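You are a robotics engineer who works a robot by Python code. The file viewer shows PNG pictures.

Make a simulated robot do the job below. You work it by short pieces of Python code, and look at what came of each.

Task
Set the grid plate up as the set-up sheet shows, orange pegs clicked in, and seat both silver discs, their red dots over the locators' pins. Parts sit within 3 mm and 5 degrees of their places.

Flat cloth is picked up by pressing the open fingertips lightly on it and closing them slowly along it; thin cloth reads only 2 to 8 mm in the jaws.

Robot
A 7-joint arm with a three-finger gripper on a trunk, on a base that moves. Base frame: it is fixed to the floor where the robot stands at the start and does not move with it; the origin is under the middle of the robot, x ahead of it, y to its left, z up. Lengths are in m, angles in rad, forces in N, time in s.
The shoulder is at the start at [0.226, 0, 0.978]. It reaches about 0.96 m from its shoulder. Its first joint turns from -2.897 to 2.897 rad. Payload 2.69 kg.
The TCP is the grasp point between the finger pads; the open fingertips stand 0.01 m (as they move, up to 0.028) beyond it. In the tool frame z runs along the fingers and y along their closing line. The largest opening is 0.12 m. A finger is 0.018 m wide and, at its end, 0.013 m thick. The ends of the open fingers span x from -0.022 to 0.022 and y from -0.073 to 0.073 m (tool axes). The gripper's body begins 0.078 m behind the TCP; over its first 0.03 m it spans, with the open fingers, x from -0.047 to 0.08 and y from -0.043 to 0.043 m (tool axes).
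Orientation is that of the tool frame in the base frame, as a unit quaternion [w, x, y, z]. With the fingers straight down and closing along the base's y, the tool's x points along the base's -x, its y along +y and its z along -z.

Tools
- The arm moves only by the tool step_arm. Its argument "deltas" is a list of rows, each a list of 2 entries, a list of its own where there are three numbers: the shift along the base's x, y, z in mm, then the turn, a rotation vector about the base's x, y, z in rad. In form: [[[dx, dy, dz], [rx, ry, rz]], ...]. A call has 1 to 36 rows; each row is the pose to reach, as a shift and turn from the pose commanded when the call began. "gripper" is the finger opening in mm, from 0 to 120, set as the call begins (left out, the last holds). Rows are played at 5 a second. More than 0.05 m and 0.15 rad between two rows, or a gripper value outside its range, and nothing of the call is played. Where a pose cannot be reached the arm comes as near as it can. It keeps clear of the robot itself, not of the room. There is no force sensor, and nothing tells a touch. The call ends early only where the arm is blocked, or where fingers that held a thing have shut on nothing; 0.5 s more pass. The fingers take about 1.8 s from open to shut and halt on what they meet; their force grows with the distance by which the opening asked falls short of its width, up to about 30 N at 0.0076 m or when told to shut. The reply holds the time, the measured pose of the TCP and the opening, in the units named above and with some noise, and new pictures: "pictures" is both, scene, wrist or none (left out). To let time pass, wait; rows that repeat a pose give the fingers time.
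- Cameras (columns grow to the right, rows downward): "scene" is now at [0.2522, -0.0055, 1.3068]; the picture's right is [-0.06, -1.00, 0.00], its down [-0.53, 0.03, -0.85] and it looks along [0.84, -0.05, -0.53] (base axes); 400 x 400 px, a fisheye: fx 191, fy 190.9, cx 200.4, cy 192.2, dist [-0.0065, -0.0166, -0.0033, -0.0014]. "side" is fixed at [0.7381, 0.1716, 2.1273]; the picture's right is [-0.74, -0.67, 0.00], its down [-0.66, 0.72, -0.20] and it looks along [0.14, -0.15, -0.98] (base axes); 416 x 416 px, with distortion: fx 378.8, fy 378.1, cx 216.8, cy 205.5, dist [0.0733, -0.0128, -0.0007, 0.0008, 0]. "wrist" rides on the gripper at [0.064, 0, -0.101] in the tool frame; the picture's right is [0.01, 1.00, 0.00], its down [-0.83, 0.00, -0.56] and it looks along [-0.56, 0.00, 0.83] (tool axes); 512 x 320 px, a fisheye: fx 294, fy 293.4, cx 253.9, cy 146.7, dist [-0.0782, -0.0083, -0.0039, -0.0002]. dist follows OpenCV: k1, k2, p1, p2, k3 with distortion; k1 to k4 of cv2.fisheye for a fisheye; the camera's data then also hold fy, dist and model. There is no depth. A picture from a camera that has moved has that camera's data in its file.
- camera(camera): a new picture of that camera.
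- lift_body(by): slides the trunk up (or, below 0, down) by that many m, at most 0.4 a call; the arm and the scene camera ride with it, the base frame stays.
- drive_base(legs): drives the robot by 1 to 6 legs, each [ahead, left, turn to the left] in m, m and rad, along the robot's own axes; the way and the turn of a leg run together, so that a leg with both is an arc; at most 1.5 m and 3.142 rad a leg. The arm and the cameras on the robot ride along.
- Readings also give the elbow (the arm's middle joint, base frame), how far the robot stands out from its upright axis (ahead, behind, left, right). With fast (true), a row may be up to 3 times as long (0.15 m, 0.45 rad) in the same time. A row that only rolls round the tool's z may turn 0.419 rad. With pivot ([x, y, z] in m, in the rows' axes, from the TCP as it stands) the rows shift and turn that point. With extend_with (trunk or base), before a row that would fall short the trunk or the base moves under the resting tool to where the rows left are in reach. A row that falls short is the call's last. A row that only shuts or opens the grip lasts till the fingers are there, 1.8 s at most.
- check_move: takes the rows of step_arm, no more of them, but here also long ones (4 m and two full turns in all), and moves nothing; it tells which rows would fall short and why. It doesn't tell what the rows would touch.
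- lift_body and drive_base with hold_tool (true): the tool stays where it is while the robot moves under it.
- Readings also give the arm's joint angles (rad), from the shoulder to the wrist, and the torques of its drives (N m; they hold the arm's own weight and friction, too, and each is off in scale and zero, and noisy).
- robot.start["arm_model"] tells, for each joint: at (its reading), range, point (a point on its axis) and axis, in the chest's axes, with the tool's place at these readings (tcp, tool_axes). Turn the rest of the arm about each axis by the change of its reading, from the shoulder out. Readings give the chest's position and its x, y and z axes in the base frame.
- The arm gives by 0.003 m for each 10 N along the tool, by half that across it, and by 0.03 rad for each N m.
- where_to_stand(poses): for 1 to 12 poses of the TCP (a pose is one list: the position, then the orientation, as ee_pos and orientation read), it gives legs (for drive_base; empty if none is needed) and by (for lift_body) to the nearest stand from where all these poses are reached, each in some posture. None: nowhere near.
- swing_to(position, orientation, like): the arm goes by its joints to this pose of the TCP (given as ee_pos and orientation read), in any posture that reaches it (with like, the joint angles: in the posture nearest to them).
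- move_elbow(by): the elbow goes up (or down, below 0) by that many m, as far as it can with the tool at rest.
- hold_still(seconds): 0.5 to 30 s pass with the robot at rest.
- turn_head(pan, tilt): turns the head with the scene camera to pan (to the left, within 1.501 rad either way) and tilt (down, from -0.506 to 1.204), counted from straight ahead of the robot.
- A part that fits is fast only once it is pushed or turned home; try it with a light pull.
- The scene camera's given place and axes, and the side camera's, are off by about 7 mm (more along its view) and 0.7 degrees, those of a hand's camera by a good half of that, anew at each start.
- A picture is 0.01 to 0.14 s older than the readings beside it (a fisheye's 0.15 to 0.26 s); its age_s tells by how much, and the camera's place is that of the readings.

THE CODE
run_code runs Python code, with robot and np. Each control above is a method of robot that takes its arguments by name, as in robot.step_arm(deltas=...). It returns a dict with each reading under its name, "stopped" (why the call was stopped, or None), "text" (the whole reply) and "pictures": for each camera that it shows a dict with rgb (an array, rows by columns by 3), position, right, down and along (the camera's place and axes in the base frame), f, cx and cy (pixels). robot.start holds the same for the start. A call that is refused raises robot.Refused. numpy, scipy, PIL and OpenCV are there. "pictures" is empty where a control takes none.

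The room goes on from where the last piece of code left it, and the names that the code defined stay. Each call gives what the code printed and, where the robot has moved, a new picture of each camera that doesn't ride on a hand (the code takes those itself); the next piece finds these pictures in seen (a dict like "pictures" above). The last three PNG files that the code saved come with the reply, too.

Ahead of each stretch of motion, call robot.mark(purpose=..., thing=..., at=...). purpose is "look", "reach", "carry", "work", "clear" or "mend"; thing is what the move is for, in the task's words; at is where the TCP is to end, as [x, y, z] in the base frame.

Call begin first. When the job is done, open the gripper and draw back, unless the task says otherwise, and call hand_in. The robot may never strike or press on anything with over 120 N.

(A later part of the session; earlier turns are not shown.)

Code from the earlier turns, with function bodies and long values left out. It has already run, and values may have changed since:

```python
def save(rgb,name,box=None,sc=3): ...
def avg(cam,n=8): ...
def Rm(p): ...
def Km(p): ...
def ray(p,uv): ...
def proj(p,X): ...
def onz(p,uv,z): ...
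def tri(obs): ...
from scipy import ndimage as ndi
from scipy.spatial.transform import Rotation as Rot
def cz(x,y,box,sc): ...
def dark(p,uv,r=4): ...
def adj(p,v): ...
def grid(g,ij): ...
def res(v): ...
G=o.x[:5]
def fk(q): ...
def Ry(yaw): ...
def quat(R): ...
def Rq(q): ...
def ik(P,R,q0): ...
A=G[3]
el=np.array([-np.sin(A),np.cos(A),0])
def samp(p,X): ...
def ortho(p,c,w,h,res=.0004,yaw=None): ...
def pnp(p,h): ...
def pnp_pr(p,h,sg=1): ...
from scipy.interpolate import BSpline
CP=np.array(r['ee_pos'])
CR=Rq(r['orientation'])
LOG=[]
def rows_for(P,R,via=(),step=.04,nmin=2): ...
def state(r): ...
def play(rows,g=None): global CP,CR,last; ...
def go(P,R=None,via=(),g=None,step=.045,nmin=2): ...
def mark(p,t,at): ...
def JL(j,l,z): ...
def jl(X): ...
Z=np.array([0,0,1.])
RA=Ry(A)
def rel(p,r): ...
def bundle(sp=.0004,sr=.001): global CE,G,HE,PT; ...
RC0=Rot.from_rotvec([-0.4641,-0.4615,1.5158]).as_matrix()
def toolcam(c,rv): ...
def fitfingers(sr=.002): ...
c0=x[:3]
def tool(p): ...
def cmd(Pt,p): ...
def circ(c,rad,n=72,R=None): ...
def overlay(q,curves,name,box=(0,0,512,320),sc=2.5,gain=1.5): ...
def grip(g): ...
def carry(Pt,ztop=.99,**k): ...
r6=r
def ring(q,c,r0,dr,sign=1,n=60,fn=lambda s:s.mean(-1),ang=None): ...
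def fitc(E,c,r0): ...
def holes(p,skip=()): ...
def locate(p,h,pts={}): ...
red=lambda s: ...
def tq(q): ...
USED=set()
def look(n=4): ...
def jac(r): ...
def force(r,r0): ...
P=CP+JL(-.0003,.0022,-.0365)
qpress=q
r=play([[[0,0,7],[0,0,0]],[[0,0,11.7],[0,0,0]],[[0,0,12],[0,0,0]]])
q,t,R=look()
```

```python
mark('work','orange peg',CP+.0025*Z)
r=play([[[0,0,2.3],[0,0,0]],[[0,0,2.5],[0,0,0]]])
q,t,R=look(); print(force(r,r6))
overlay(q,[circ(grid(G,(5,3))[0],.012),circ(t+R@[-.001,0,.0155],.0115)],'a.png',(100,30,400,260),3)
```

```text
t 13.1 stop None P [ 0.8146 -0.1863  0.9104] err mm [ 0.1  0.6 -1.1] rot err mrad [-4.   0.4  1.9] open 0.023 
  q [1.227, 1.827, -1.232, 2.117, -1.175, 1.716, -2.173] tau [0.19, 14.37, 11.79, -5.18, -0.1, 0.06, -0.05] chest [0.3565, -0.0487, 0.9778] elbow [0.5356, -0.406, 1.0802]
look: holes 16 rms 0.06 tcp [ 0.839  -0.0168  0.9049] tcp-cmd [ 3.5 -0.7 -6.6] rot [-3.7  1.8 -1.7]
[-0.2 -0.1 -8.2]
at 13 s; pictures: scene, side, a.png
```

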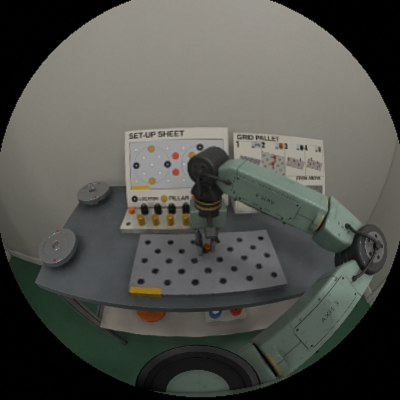

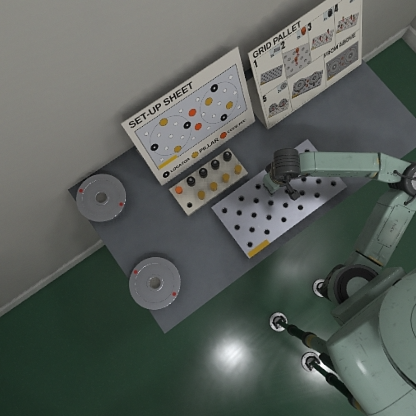

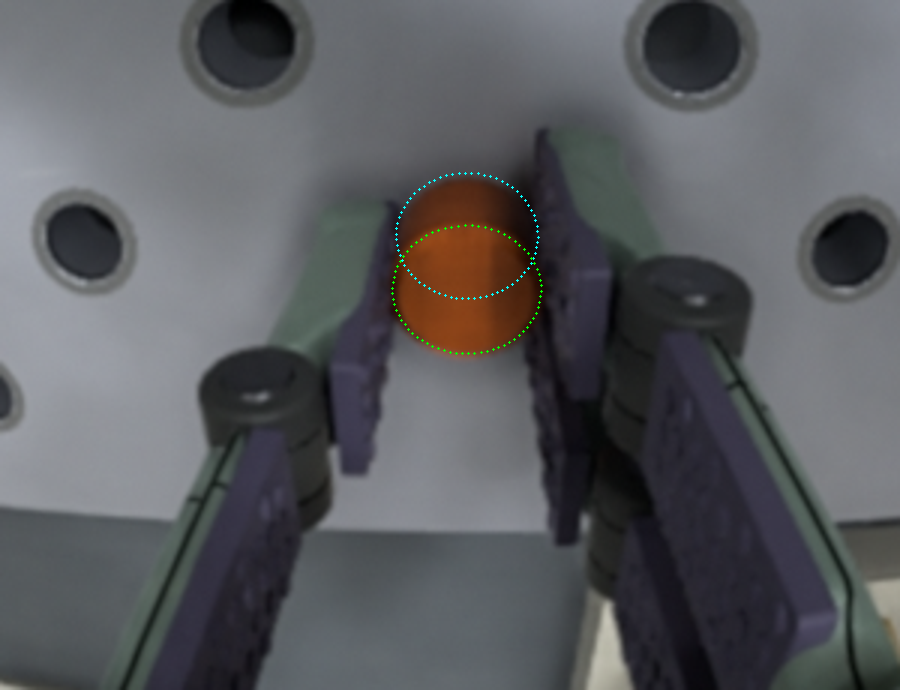

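```python
def fkb(r): return np.array(r['chest position'])+np.array(r['chest axes']).T@fk(np.array(r['joint angles']))[0]
mark('clear','orange peg',CP+.03*Z)
r=grip(36); USED.add((5,3))
q,t,R=look()
h=grid(G,(5,3))[0]
overlay(q,[circ(h,.0118),circ(h+.0155*Z,.0118)],'b.png',(100,30,400,260),4)
for c_,R_,r_ in LOG: print(jl(c_),np.round(1e3*jl(fkb(r_)-c_),1),np.round(1e3*jl(np.array(r_['ee_pos'])-c_),1))
def rows_for(P,R,via=(),step=.04,nmin=2):
    pts=np.array([CP]+[np.array(v,float) for v in via]+[np.array(P,float)])
    k=min(2,len(pts)-1); n=len(pts); t=np.r_[[0]*k,np.linspace(0,1,n-k+1),[1]*k]
    c=BSpline(t,pts,k)(np.linspace(0,1,400)); L=np.r_[0,np.cumsum(np.linalg.norm(np.diff(c,axis=0),axis=1))]
    rv=Rot.from_matrix(R@CR.T).as_rotvec()
    for N in range(nmin,37):
        w=np.ones(N); 
        if N>3: w[0]=.45
        tail=[.6,.25,.04] if N>5 else ([.4,.05] if N>2 else [.1]); w[-len(tail):]=tail; w/=w.sum()
        if w.max()*L[-1]<=step and w.max()*np.linalg.norm(rv)<=.14: break
    return [[[float(1000*(np.interp(x*L[-1],L,c[:,d])-CP[d])) for d in range(3)],[float(a) for a in rv*x]] for x in np.cumsum(w)]
def hop(P,ztop=.99,R=None,**k):
    a=CP.copy(); b=np.array(P,float)
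    return go(b,R,via=[a+(ztop-a[2])*.5*Z,[a[0],a[1],ztop],np.r_[(a+(b-a)*.25)[:2],ztop],np.r_[(a+(b-a)*.75)[:2],ztop],[b[0],b[1],ztop],b+(ztop-b[2])*.5*Z],**k)
CG1=LOG[3][0].copy(); print('first grasp cmd',jl(CG1))
```

```text
t 14.0 stop None P [ 0.8145 -0.1863  0.9121] err mm [0.  0.6 0.6] rot err mrad [-4.   0.4  1.9] open 0.0364 
  q [1.225, 1.829, -1.23, 2.114, -1.171, 1.719, -2.175] tau [0.63, 12.15, 8.85, -3.36, 0.01, 0.08, 0.01] chest [0.3562, -0.0486, 0.9779] elbow [0.5339, -0.4062, 1.0789]
look: holes 16 rms 0.07 tcp [ 0.8393 -0.0168  0.9086] tcp-cmd [ 3.8 -0.6 -2.9] rot [-3.4  2.5 -2.2]
[0.962  0.2448 0.945 ] [0.5 3.3 0.1] [ 0.9  2.1 -0.8]
[0.9547 0.2418 0.9088] [0.9 2.1 1.5] [0.4 1.8 2.6]
[0.9547 0.2418 0.9068] [0.7 0.9 2. ] [-0.2  0.9  1.8]
[0.9547 0.2418 0.9068] [0.7 0.9 1.9] [-0.2  0.8  1.7]
[ 0.8358 -0.0183  0.9395] [-0.8  0.8  3.1] [-1.2  0.3  1.4]
[ 0.8355 -0.0161  0.903 ] [0.4 2.3 5.8] [0.4 1.4 4.6]
[ 0.8355 -0.0161  0.897 ] [-0.3  0.7 11.1] [ 0.4  1.3 10.5]
[ 0.8355 -0.0161  0.909 ] [ 0.3  1.9 -0.6] [ 0.6  1.3 -1.4]
[ 0.8355 -0.0161  0.9115] [ 0.6  1.5 -1.7] [ 0.   0.6 -1.1]
[ 0.8355 -0.0161  0.9115] [ 0.2  1.9 -0. ] [-0.1  0.6  0.6]
first grasp cmd [0.9547 0.2418 0.9068]
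at 14 s; pictures: scene, side, b.png
```

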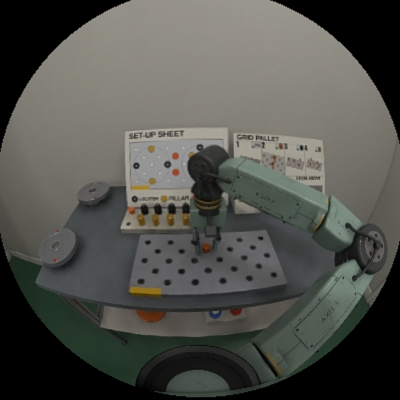

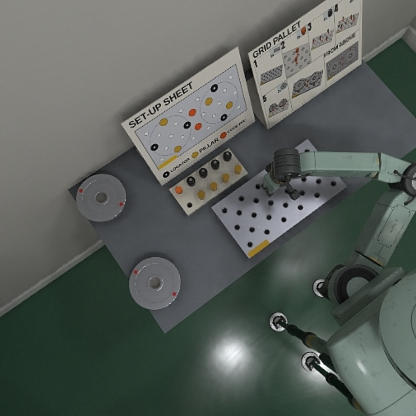

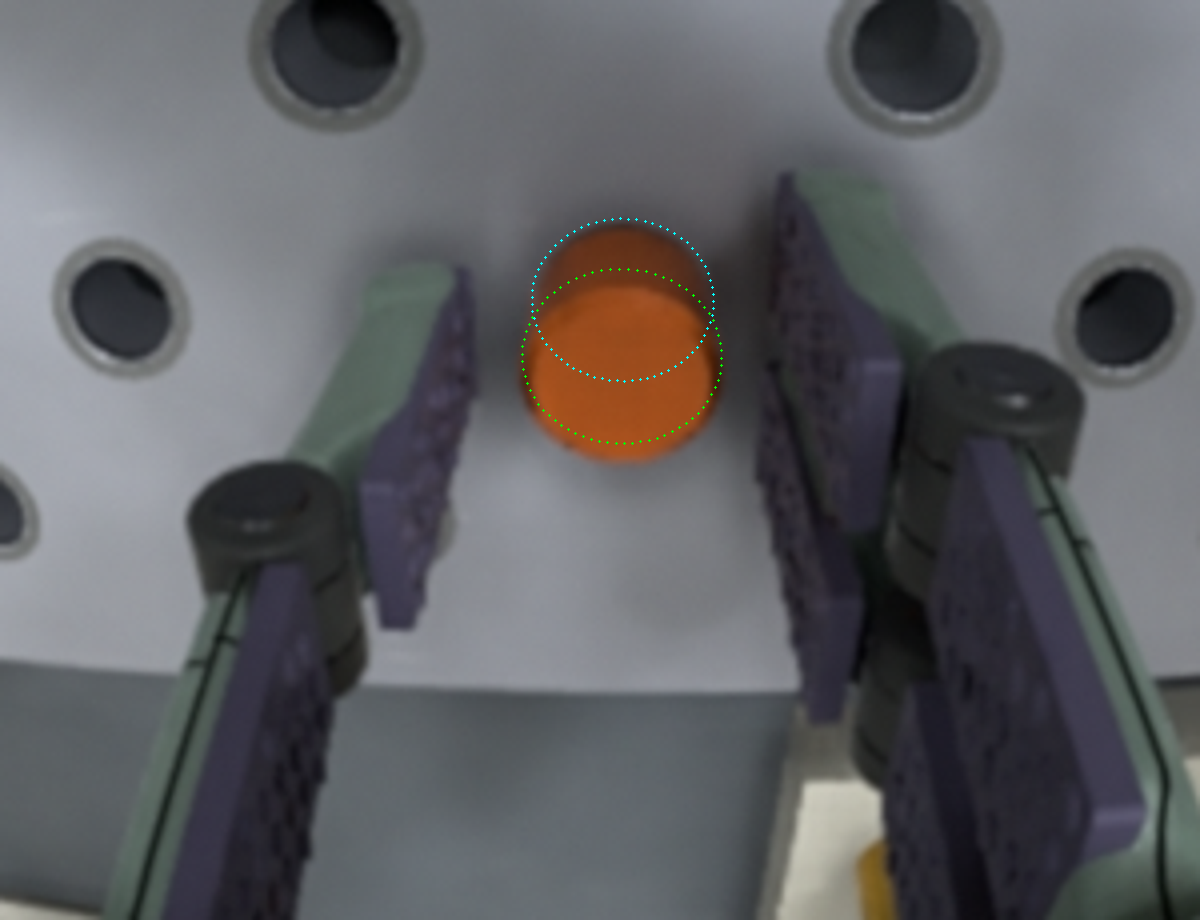

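```python
P=JL(1.016,.242,.908)
mark('reach','orange peg',P)
r=hop(P,.985)
q,t,R=look(8); W7=q['raw']; r7=r
def inhand(q,t,R,top,bot,rad,name='a.png',extra=[]): overlay(q,[circ(t+R@[0,0,top],rad),circ(t+R@[0,0,bot],rad)]+extra,name,(100,30,400,260),4)
inhand(q,t,R,.0115,.0315,.0118)
save(q['rgb'],'b.png',None,2.5)
```

```text
t 16.8 stop None P [1.0439 0.0295 0.9083] err mm [-0.1  0.7  0.3] rot err mrad [-4.   0.4  1.9] open 0.0364 
  q [0.293, 1.906, -1.567, 1.267, -1.253, 1.676, -2.147] tau [1.03, 18.91, 9.61, -2.92, -0.01, 0.06, 0.01] chest [0.3564, -0.0493, 0.978] elbow [0.7715, -0.1984, 1.0962]
look: holes 0 rms 0 tcp [1.0187 0.2423 0.9082] tcp-cmd [2.7 0.3 0.2] rot [-3.3  3.5 -0.9]
at 17 s; pictures: scene, side, a.png, b.png
```

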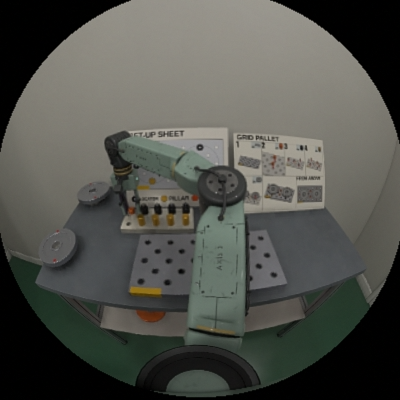

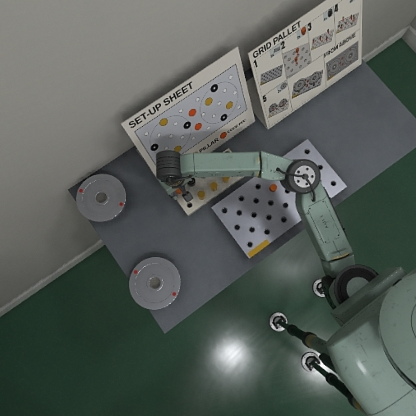

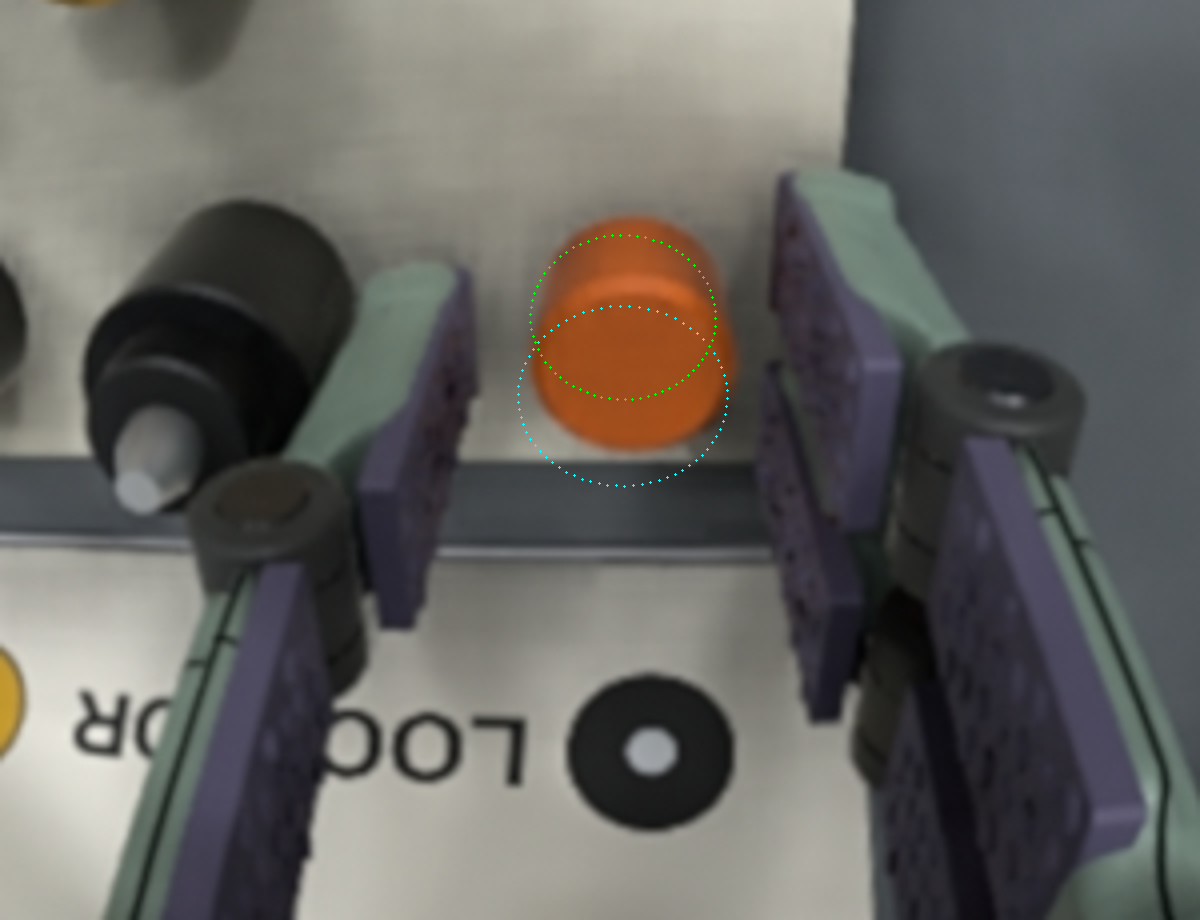

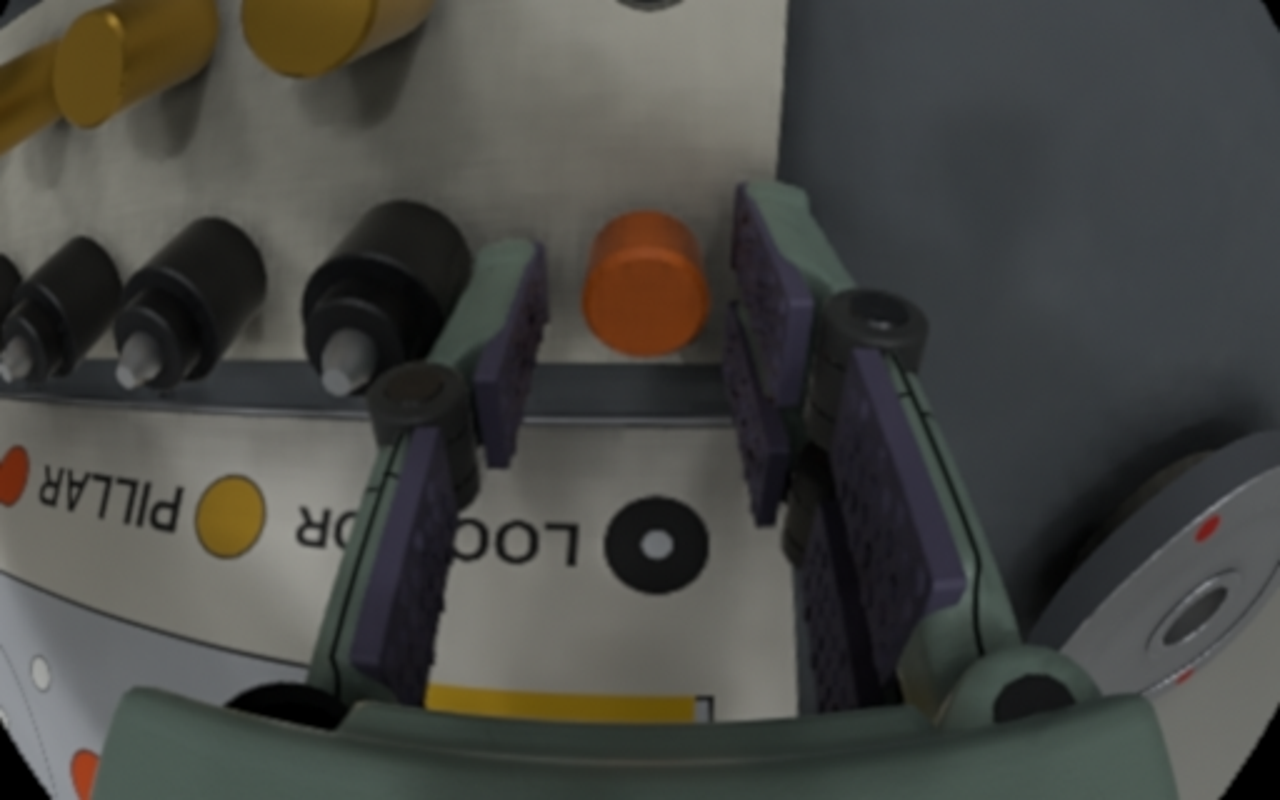

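```python
r=grip(13)
q,t,R=look(8); W8=q['raw']; r8=r
inhand(q,t,R,.0115,.0315,.0118)
tp,Rp=tq(qpress)
inhand(qpress,tp,Rp,.0115,.0315,.0118,'b.png')
print('seated peg axis in tool',np.round(Rp.T@(grid(G,(5,3))[0]-tp),4))
for qq in (qpress,q):
    t,R=tq(qq)
    c=t+R@[0,0,.012]; E,s=ring(qq,c,.0118,.004,-1,fn=red,ang=A+np.linspace(-1.3,1.3,50)); cc,rr,n=fitc(E,c,.012); print(np.round(R.T@(cc-t),4),round(rr,5),n)
```

```text
t 17.8 stop None P [1.0438 0.0293 0.9082] err mm [-0.2  0.5  0.2] rot err mrad [-4.   0.4  1.9] open 0.0234 
  q [0.295, 1.906, -1.567, 1.267, -1.253, 1.674, -2.147] tau [0.39, 19.79, 9.35, -3.08, 0.03, 0.15, -0.03] chest [0.3564, -0.0493, 0.978] elbow [0.7715, -0.2005, 1.0958]
look: holes 0 rms 0 tcp [1.0187 0.2421 0.9081] tcp-cmd [2.7 0.1 0.1] rot [-3.  3. -1.]
seated peg axis in tool [ 0.0005 -0.      0.0311]
[ 0.0002 -0.0001  0.012 ] 0.01075 50
[ 0.0019 -0.0002  0.012 ] 0.01024 49
at 18 s; pictures: scene, side, a.png, b.png
```

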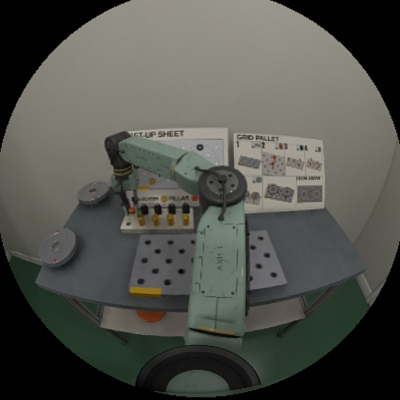

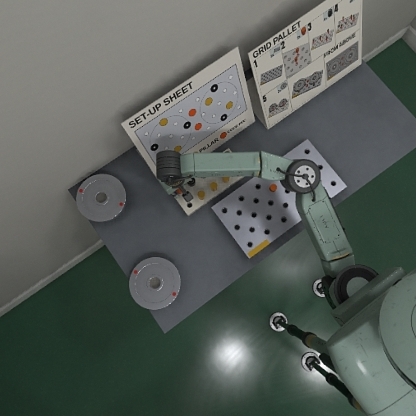

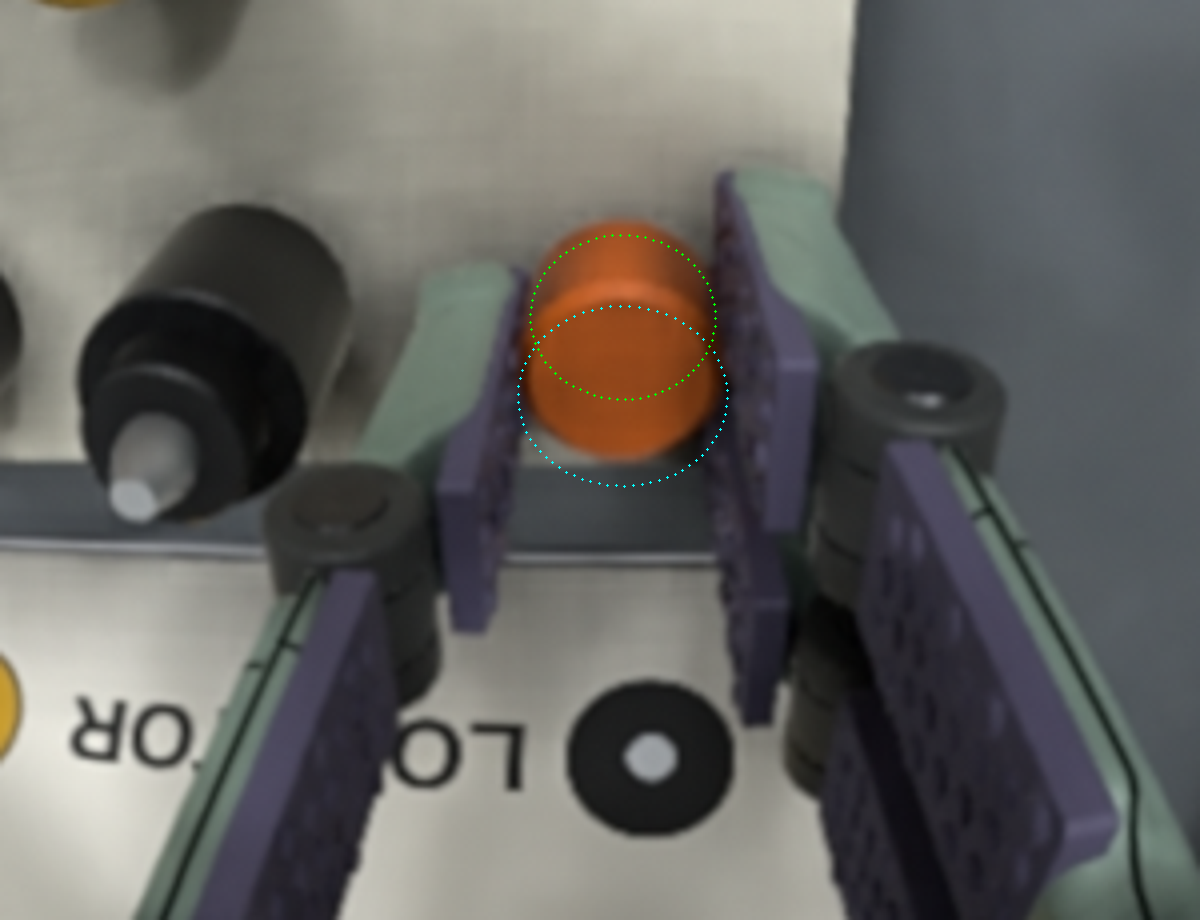

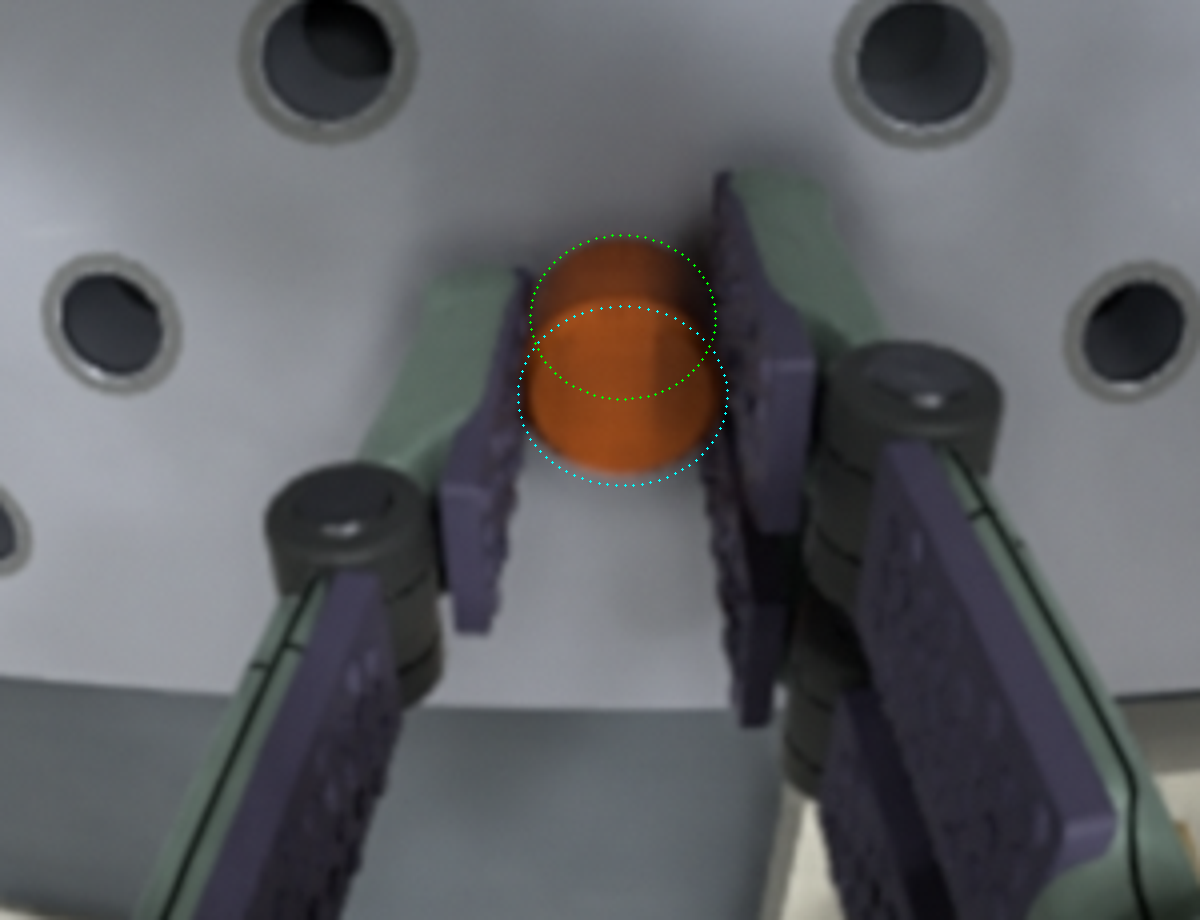

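```python
OFFP=JL(.0035,-.0006,-.0025)   # plate-based TCP minus commanded
def over(ij,z,px=0.,py=0.): 
    h=grid(G,ij)[0]-RA@[px,py,0]-OFFP; h[2]=z; return h
P=over((5,1),.935,.002)
mark('carry','orange peg',over((5,1),.907,.002))
r=hop(P,.995); rh=r
q,t,R=look(6)
def edge_x(q,z,x0,dx,sign,fn,y=0.):
    t,R=tq(q); xs=np.arange(x0-dx,x0+dx,.00005); g=np.mean([fn(samp(q,t+np.c_[xs,0*xs+y+yy,0*xs+z]@R.T)) for yy in(-.001,0,.001)],0)
    return xs[(sign*ndi.gaussian_filter1d(g,5,order=1)).argmax()]
for qq in(qpress,q): print(edge_x(qq,.031,.012,.005,-1,red),edge_x(qq,.012,-.011,.005,1,red))
h=grid(G,(5,1))[0]; print('hole',jl(h))
inhand(q,t,R,.0115,.0315,.0118,extra=[circ(h,.0112)])
```

```text
t 21.0 stop None P [ 0.7465 -0.1725  0.9343] err mm [-0.2  0.4 -0.7] rot err mrad [-4.   0.4  1.9] open 0.0234 
  q [1.349, 1.817, -1.068, 2.279, -1.049, 1.772, -2.091] tau [0.58, 11.17, 7.94, -4.14, -0.08, 0.08, 0.01] chest [0.3564, -0.0493, 0.9778] elbow [0.4913, -0.4113, 1.0838]
look: holes 21 rms 0.09 tcp [ 0.769  -0.0183  0.9328] tcp-cmd [ 2.7 -1.9 -2.2] rot [-3.2  2.5 -1.1]
0.011399999999999973 -0.010599999999999846
0.015399999999999948 -0.008199999999999777
hole [ 0.7677 -0.017   0.8736]
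at 21 s; pictures: scene, side, a.png
```

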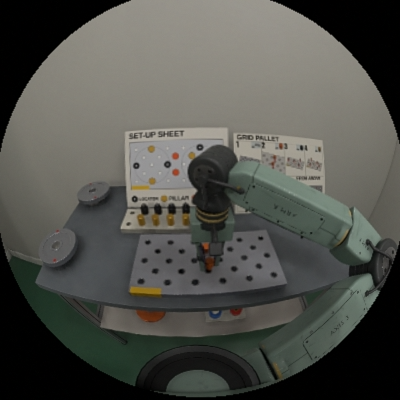

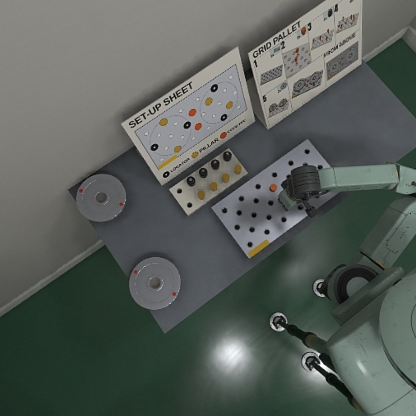

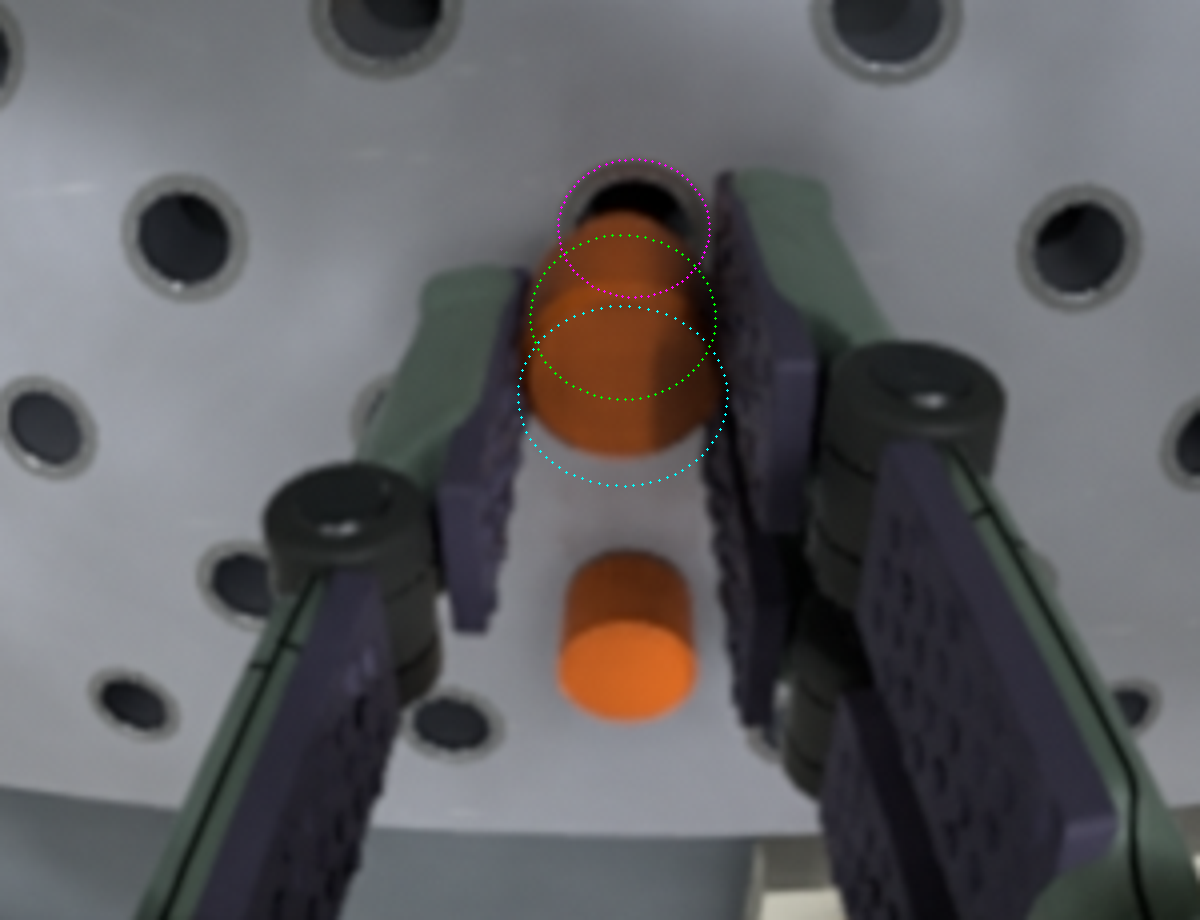

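```python
def insert(d,zs):
    rows=[]
    for k,z in enumerate(zs): rows.append([[float(1e3*d[0]),float(1e3*d[1]),float(1e3*(z-CP[2]))],[0,0,0]])
    return play(rows)
d=h-(t+R@[.003,0,.04]); d[2]=0; print(jl(d))
mark('work','orange peg',[*(CP+d)[:2],.908])
r=insert(d,[.929,.921,.913,.906,.901,.898])
q,t,R=look(); print(force(r,rh))
inhand(q,t,R,.0115,.0315,.0118,extra=[circ(h,.0118)])
```

```text
[0.0019 0.0015 0.    ]
t 22.4 stop None P [ 0.7481 -0.1703  0.9086] err mm [-0.7  1.6 10.6] rot err mrad [-4.   0.4  1.9] open 0.0234 
  q [1.344, 1.782, -1.131, 2.318, -1.115, 1.737, -2.077] tau [0.27, 8.29, 0.97, -0.1, 0.15, -0.22, -0.09] chest [0.3548, -0.0487, 0.9783] elbow [0.4941, -0.4161, 1.0671]
look: holes 18 rms 0.09 tcp [ 0.7705 -0.0166  0.9047] tcp-cmd [ 2.4 -1.7  6.7] rot [-5.5 -0.2 -2.2]
[ 0.1 -1.4 24.8]
at 22 s; pictures: scene, side, a.png
```

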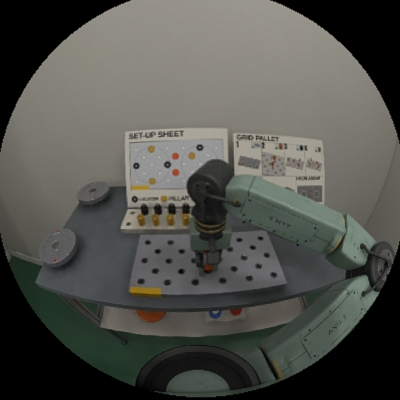

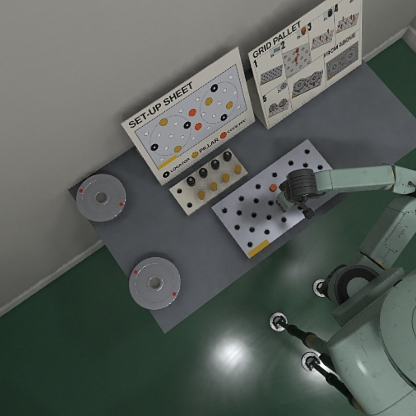

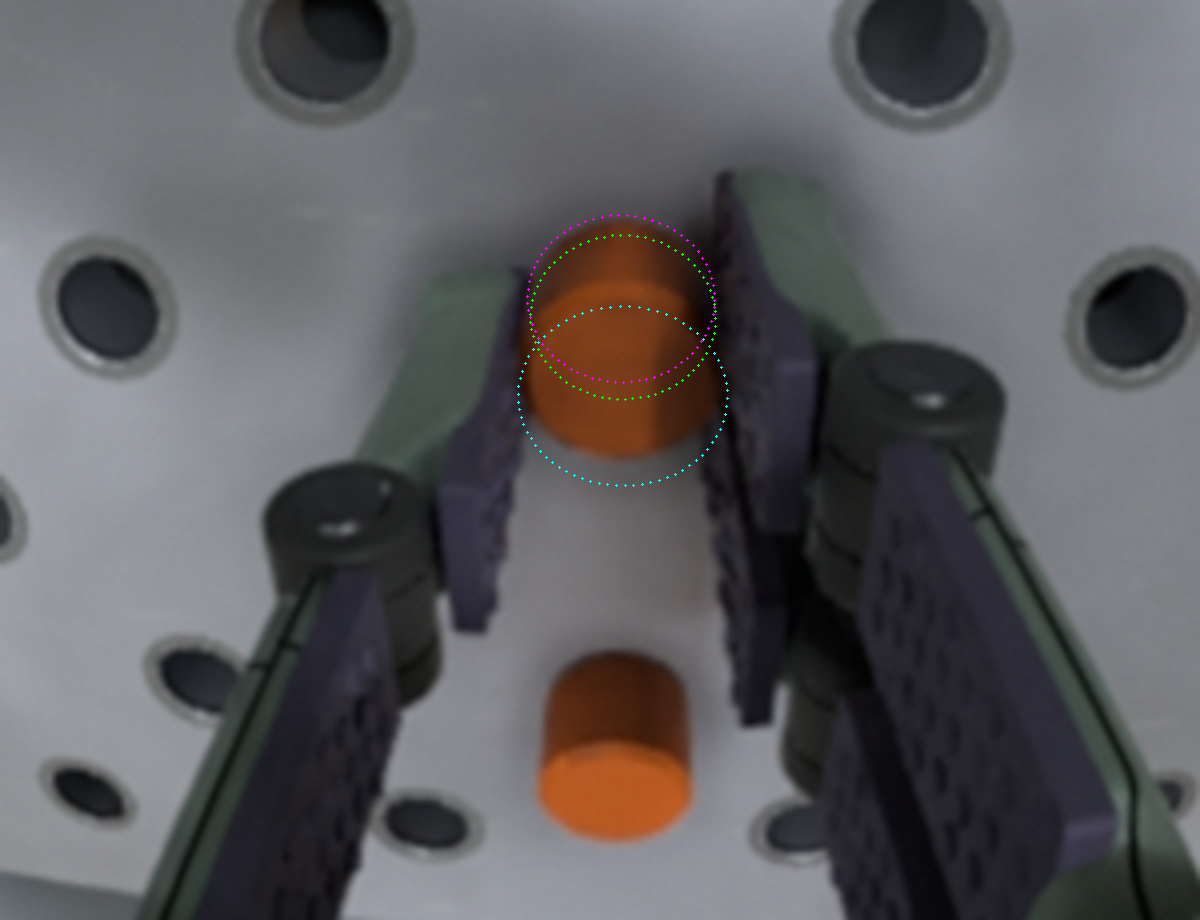

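```python
mark('work','orange peg',[*CP[:2],.911])
r=insert([0,0],[.906,.9107,.911])
q,t,R=look(); print(force(r,rh))
# meanwhile measure the locator from the rack picture
q8=adj(W8,HE); t8,R8=tq(q8)
b0=t8+R8@[.003,-.0498,.0311]
overlay(q8,[circ(b0,.014),circ(b0+.023*Z,.014),circ(b0+.034*Z,.008),circ(b0+.034*Z,.004),circ(b0+.045*Z,.002),circ(b0-.0505*el,.014),circ(b0-.101*el,.014)],'a.png',(0,60,220,190),6,2.5)
```

```text
t 23.3 stop None P [ 0.7492 -0.171   0.9093] err mm [ 0.4  0.9 -1.7] rot err mrad [-5.8  2.6  1.9] open 0.0234 
  q [1.344, 1.785, -1.124, 2.316, -1.107, 1.742, -2.077] tau [0.9, 11.59, 10.61, -5.49, 0.16, -0.09, -0.02] chest [0.3565, -0.0487, 0.9781] elbow [0.4937, -0.4146, 1.0692]
look: holes 12 rms 0.12 tcp [ 0.7705 -0.0165  0.9053] tcp-cmd [ 2.4 -1.6 -5.7] rot [-4.   3.8 -0.6]
[ 0.3 -0.1 -8.8]
at 23 s; pictures: scene, side, a.png
```

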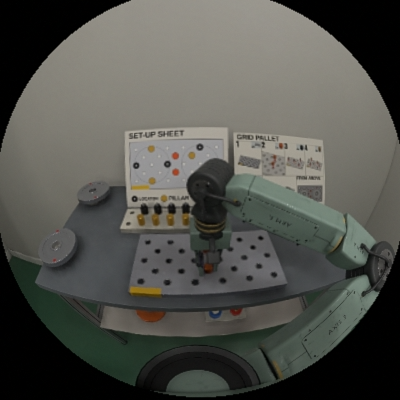

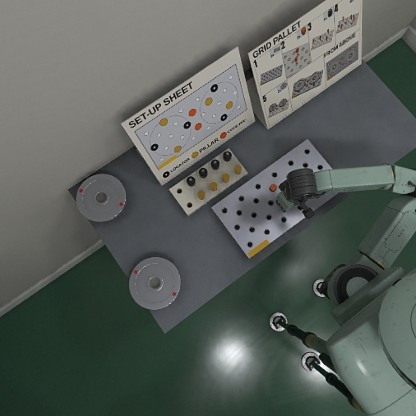

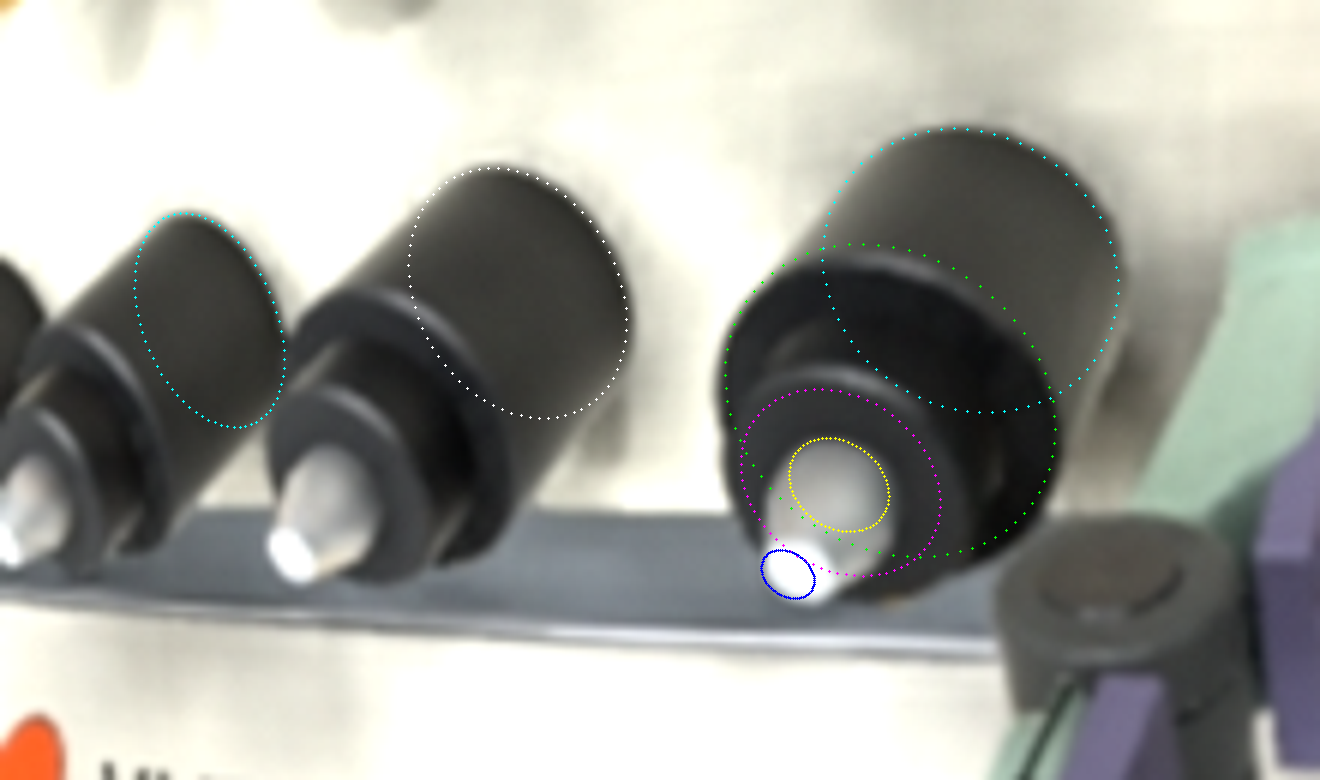

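```python
mark('clear','orange peg',CP+.03*Z)
r=grip(38); USED.add((5,1))
q,t,R=look()
P=JL(1.0135,.2425-.0504,.912)
mark('reach','locator',P)
r=hop(P,.985)
q,t,R=look(4)
def lochand(q,t,R,name='a.png',extra=[],zb=.035): overlay(q,[circ(t+R@[0,0,zb],.014),circ(t+R@[0,0,zb-.024],.014),circ(t+R@[0,0,zb-.044],.0025)]+extra,name,(100,30,400,260),4,2)
lochand(q,t,R)
```

```text
t 24.0 stop None P [ 0.7484 -0.171   0.9117] err mm [-0.4  0.9  0.7] rot err mrad [-5.8  2.6  1.9] open 0.0377 
  q [1.342, 1.789, -1.119, 2.311, -1.103, 1.745, -2.079] tau [0.23, 10.99, 7.69, -4.33, -0.02, 0.04, 0.0] chest [0.3562, -0.0486, 0.9785] elbow [0.4952, -0.4155, 1.0713]
look: holes 21 rms 0.09 tcp [ 0.7709 -0.0165  0.9093] tcp-cmd [ 2.8 -1.6 -1.7] rot [-4.9  1.5 -1.2]
t 26.9 stop None P [ 1.0317 -0.0187  0.9125] err mm [0.3 0.8 0.5] rot err mrad [-4.   0.4  1.9] open 0.0377 
  q [0.424, 1.892, -1.513, 1.358, -1.269, 1.695, -2.175] tau [0.1, 18.43, 9.46, -3.22, -0.05, 0.05, -0.04] chest [0.3558, -0.0483, 0.9786] elbow [0.7521, -0.2422, 1.095]
look: holes 0 rms 0 tcp [1.0161 0.1922 0.9115] tcp-cmd [ 2.6  0.1 -0.5] rot [-4.3  2.4 -0.9]
at 27 s; pictures: scene, side, a.png
```

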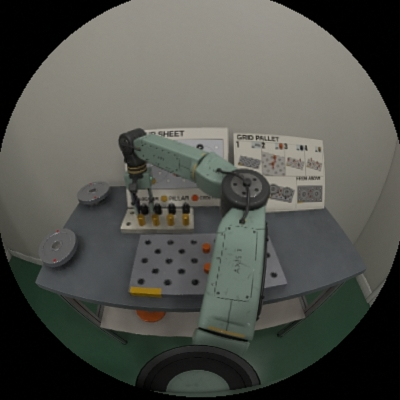

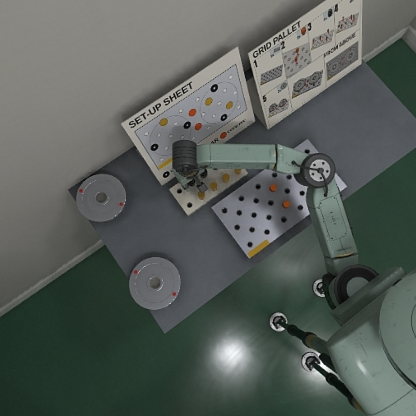

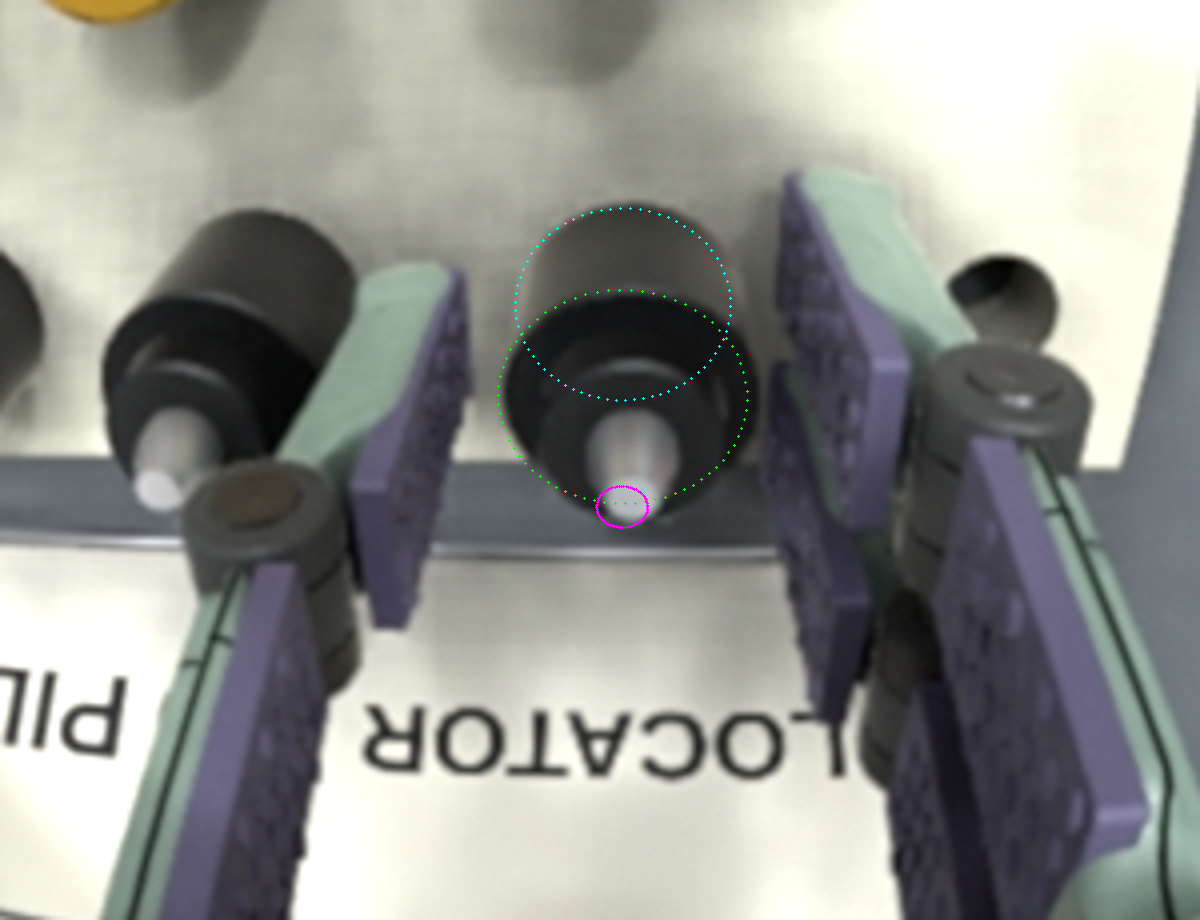

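```python
r=grip(18)
qg,t,R=look(4); lochand(qg,t,R,'b.png')
OFFP=JL(.003,-.001,-.0025)
ij=(0,2); h=grid(G,ij)[0]
mark('carry','locator',over(ij,.911))
r=hop(over(ij,.938),1.0); rh=r
q,t,R=look(6); print('hole in tool',np.round(R.T@(h-t),4))
lochand(q,t,R,extra=[circ(h,.0112)])
```

```text
t 27.9 stop None P [ 1.0318 -0.0185  0.9125] err mm [0.4 1.  0.5] rot err mrad [-4.   0.4  1.9] open 0.0285 
  q [0.424, 1.892, -1.513, 1.358, -1.269, 1.695, -2.175] tau [0.69, 19.05, 9.42, -2.85, -0.06, 0.25, -0.04] chest [0.3558, -0.0482, 0.9786] elbow [0.7521, -0.2422, 1.095]
look: holes 0 rms 0 tcp [1.0162 0.1923 0.9115] tcp-cmd [ 2.7  0.2 -0.5] rot [-3.6  2.2 -1.1]
t 30.7 stop None P [ 0.817  -0.0047  0.9393] err mm [1.  1.7 1.3] rot err mrad [-4.   0.4  1.9] open 0.0285 
  q [0.787, 1.937, -1.199, 2.103, -1.066, 1.686, -1.723] tau [0.48, 12.43, 8.97, -4.67, 0.04, 0.08, 0.0] chest [0.3566, -0.0482, 0.9783] elbow [0.6624, -0.325, 1.1208]
look: holes 10 rms 0.08 tcp [0.8044 0.1611 0.9371] tcp-cmd [ 4.4  0.3 -0.9] rot [-2.3  4.4 -0.9]
hole in tool [ 0.0011 -0.0011  0.0636]
at 31 s; pictures: scene, side, b.png, a.png
```

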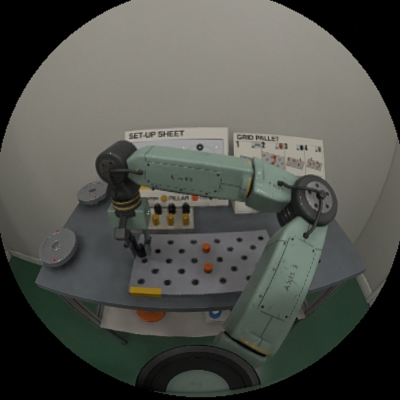

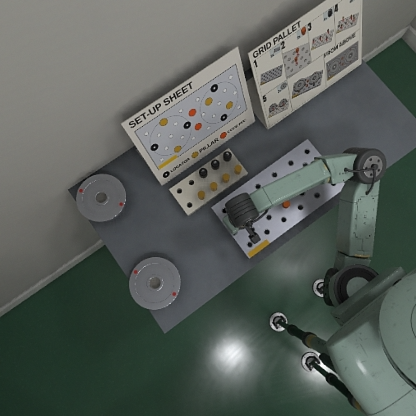

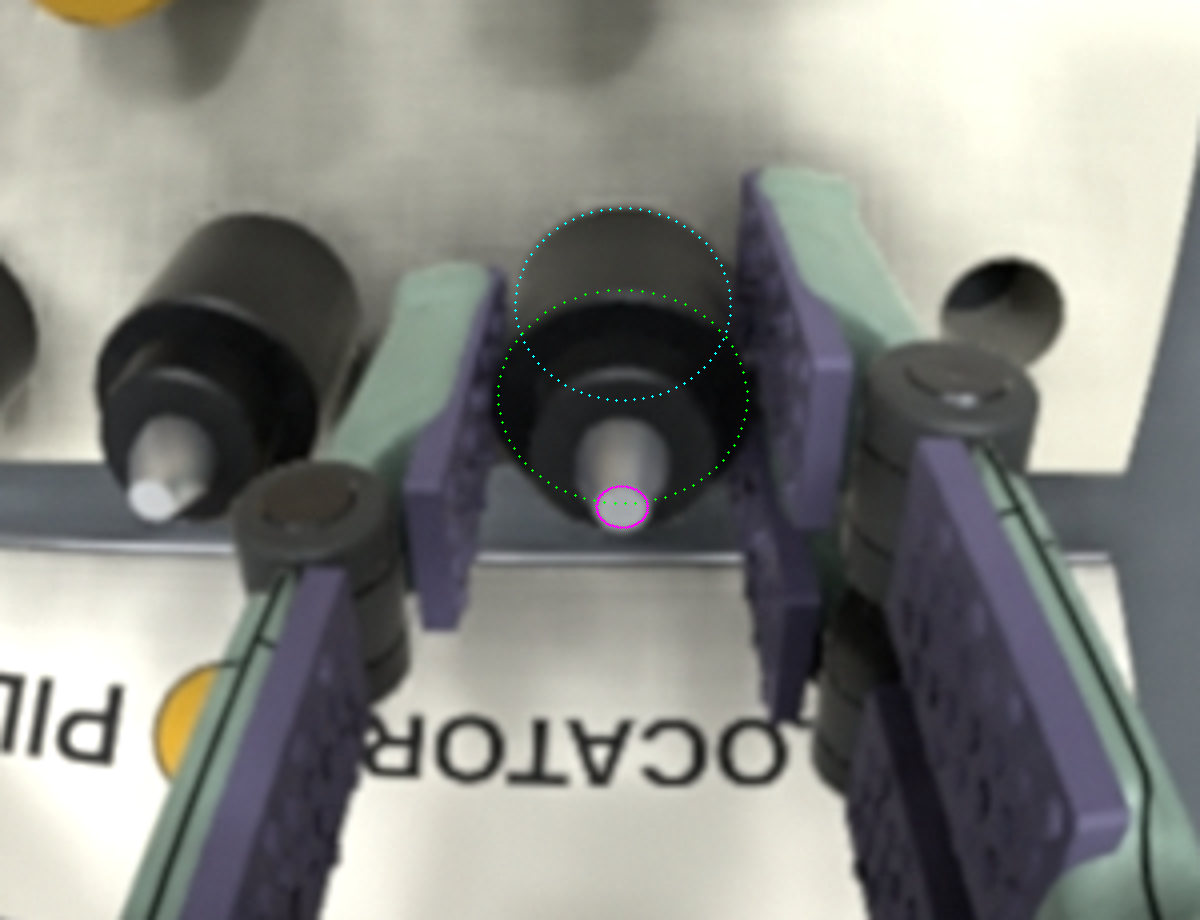

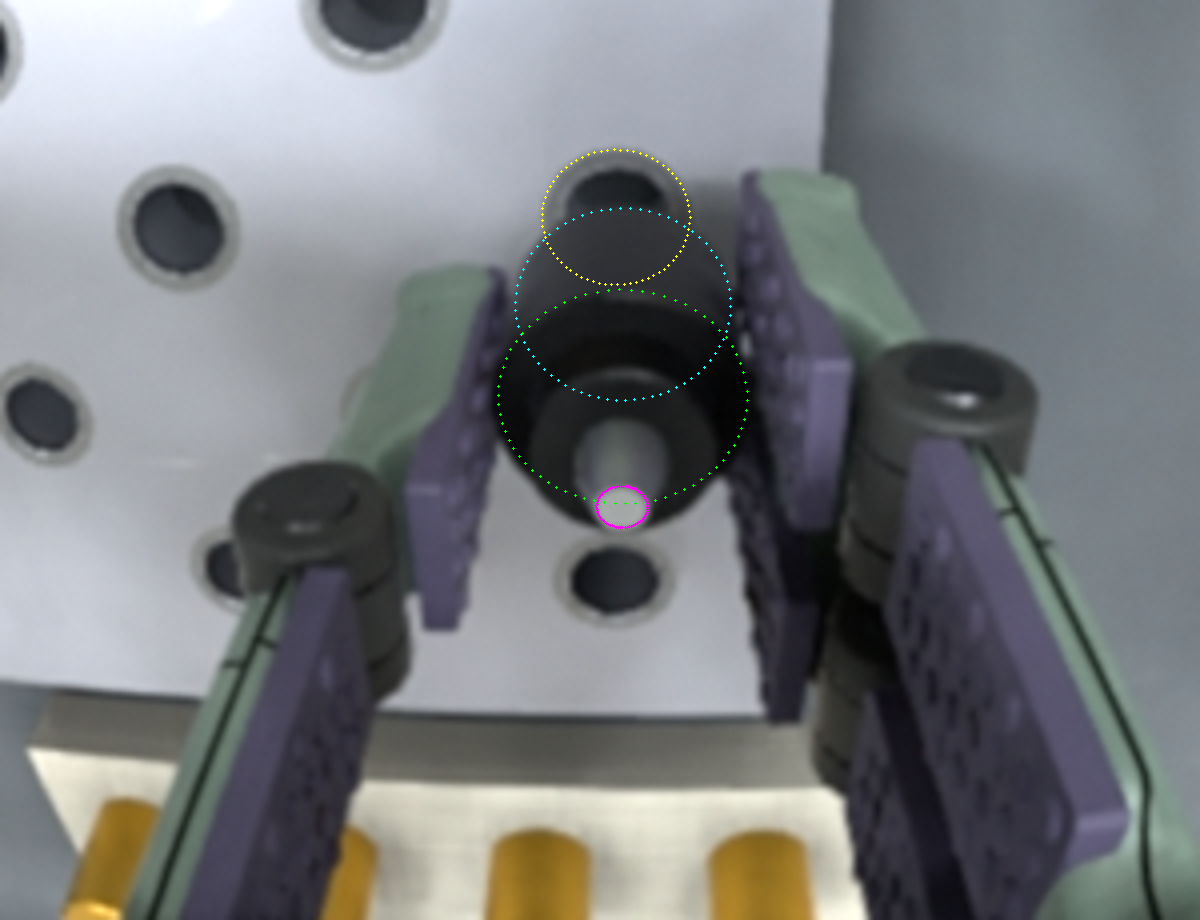

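```python
d=h-(t+R@[.0002,0,.045]); d[2]=0; print(jl(d))
mark('carry','locator',[*(CP+d)[:2],.912])
r=insert(d,[.932,.924,.917,.911,.908])
q,t,R=look(); print(force(r,rh),'hole in tool',np.round(R.T@(h-t),4))
lochand(q,t,R,extra=[circ(h,.0142)])
```

```text
[-0.001  -0.0012  0.    ]
t 31.8 stop None P [ 0.8147 -0.0084  0.912 ] err mm [-0.1 -1.1  4. ] rot err mrad [-4.4 -3.6 -0.1] open 0.0285 
  q [0.792, 1.906, -1.248, 2.152, -1.117, 1.646, -1.705] tau [0.17, 10.46, 6.94, -2.08, 0.85, 0.02, -0.08] chest [0.3565, -0.0483, 0.9785] elbow [0.6649, -0.3349, 1.1102]
look: holes 8 rms 0.08 tcp [0.8023 0.1603 0.9105] tcp-cmd [3.3 0.6 2.5] rot [-3.5  0.7  0.2]
[ 3.9 -1.1  7.7] hole in tool [-0.0007 -0.0003  0.0369]
at 32 s; pictures: scene, side, a.png
```

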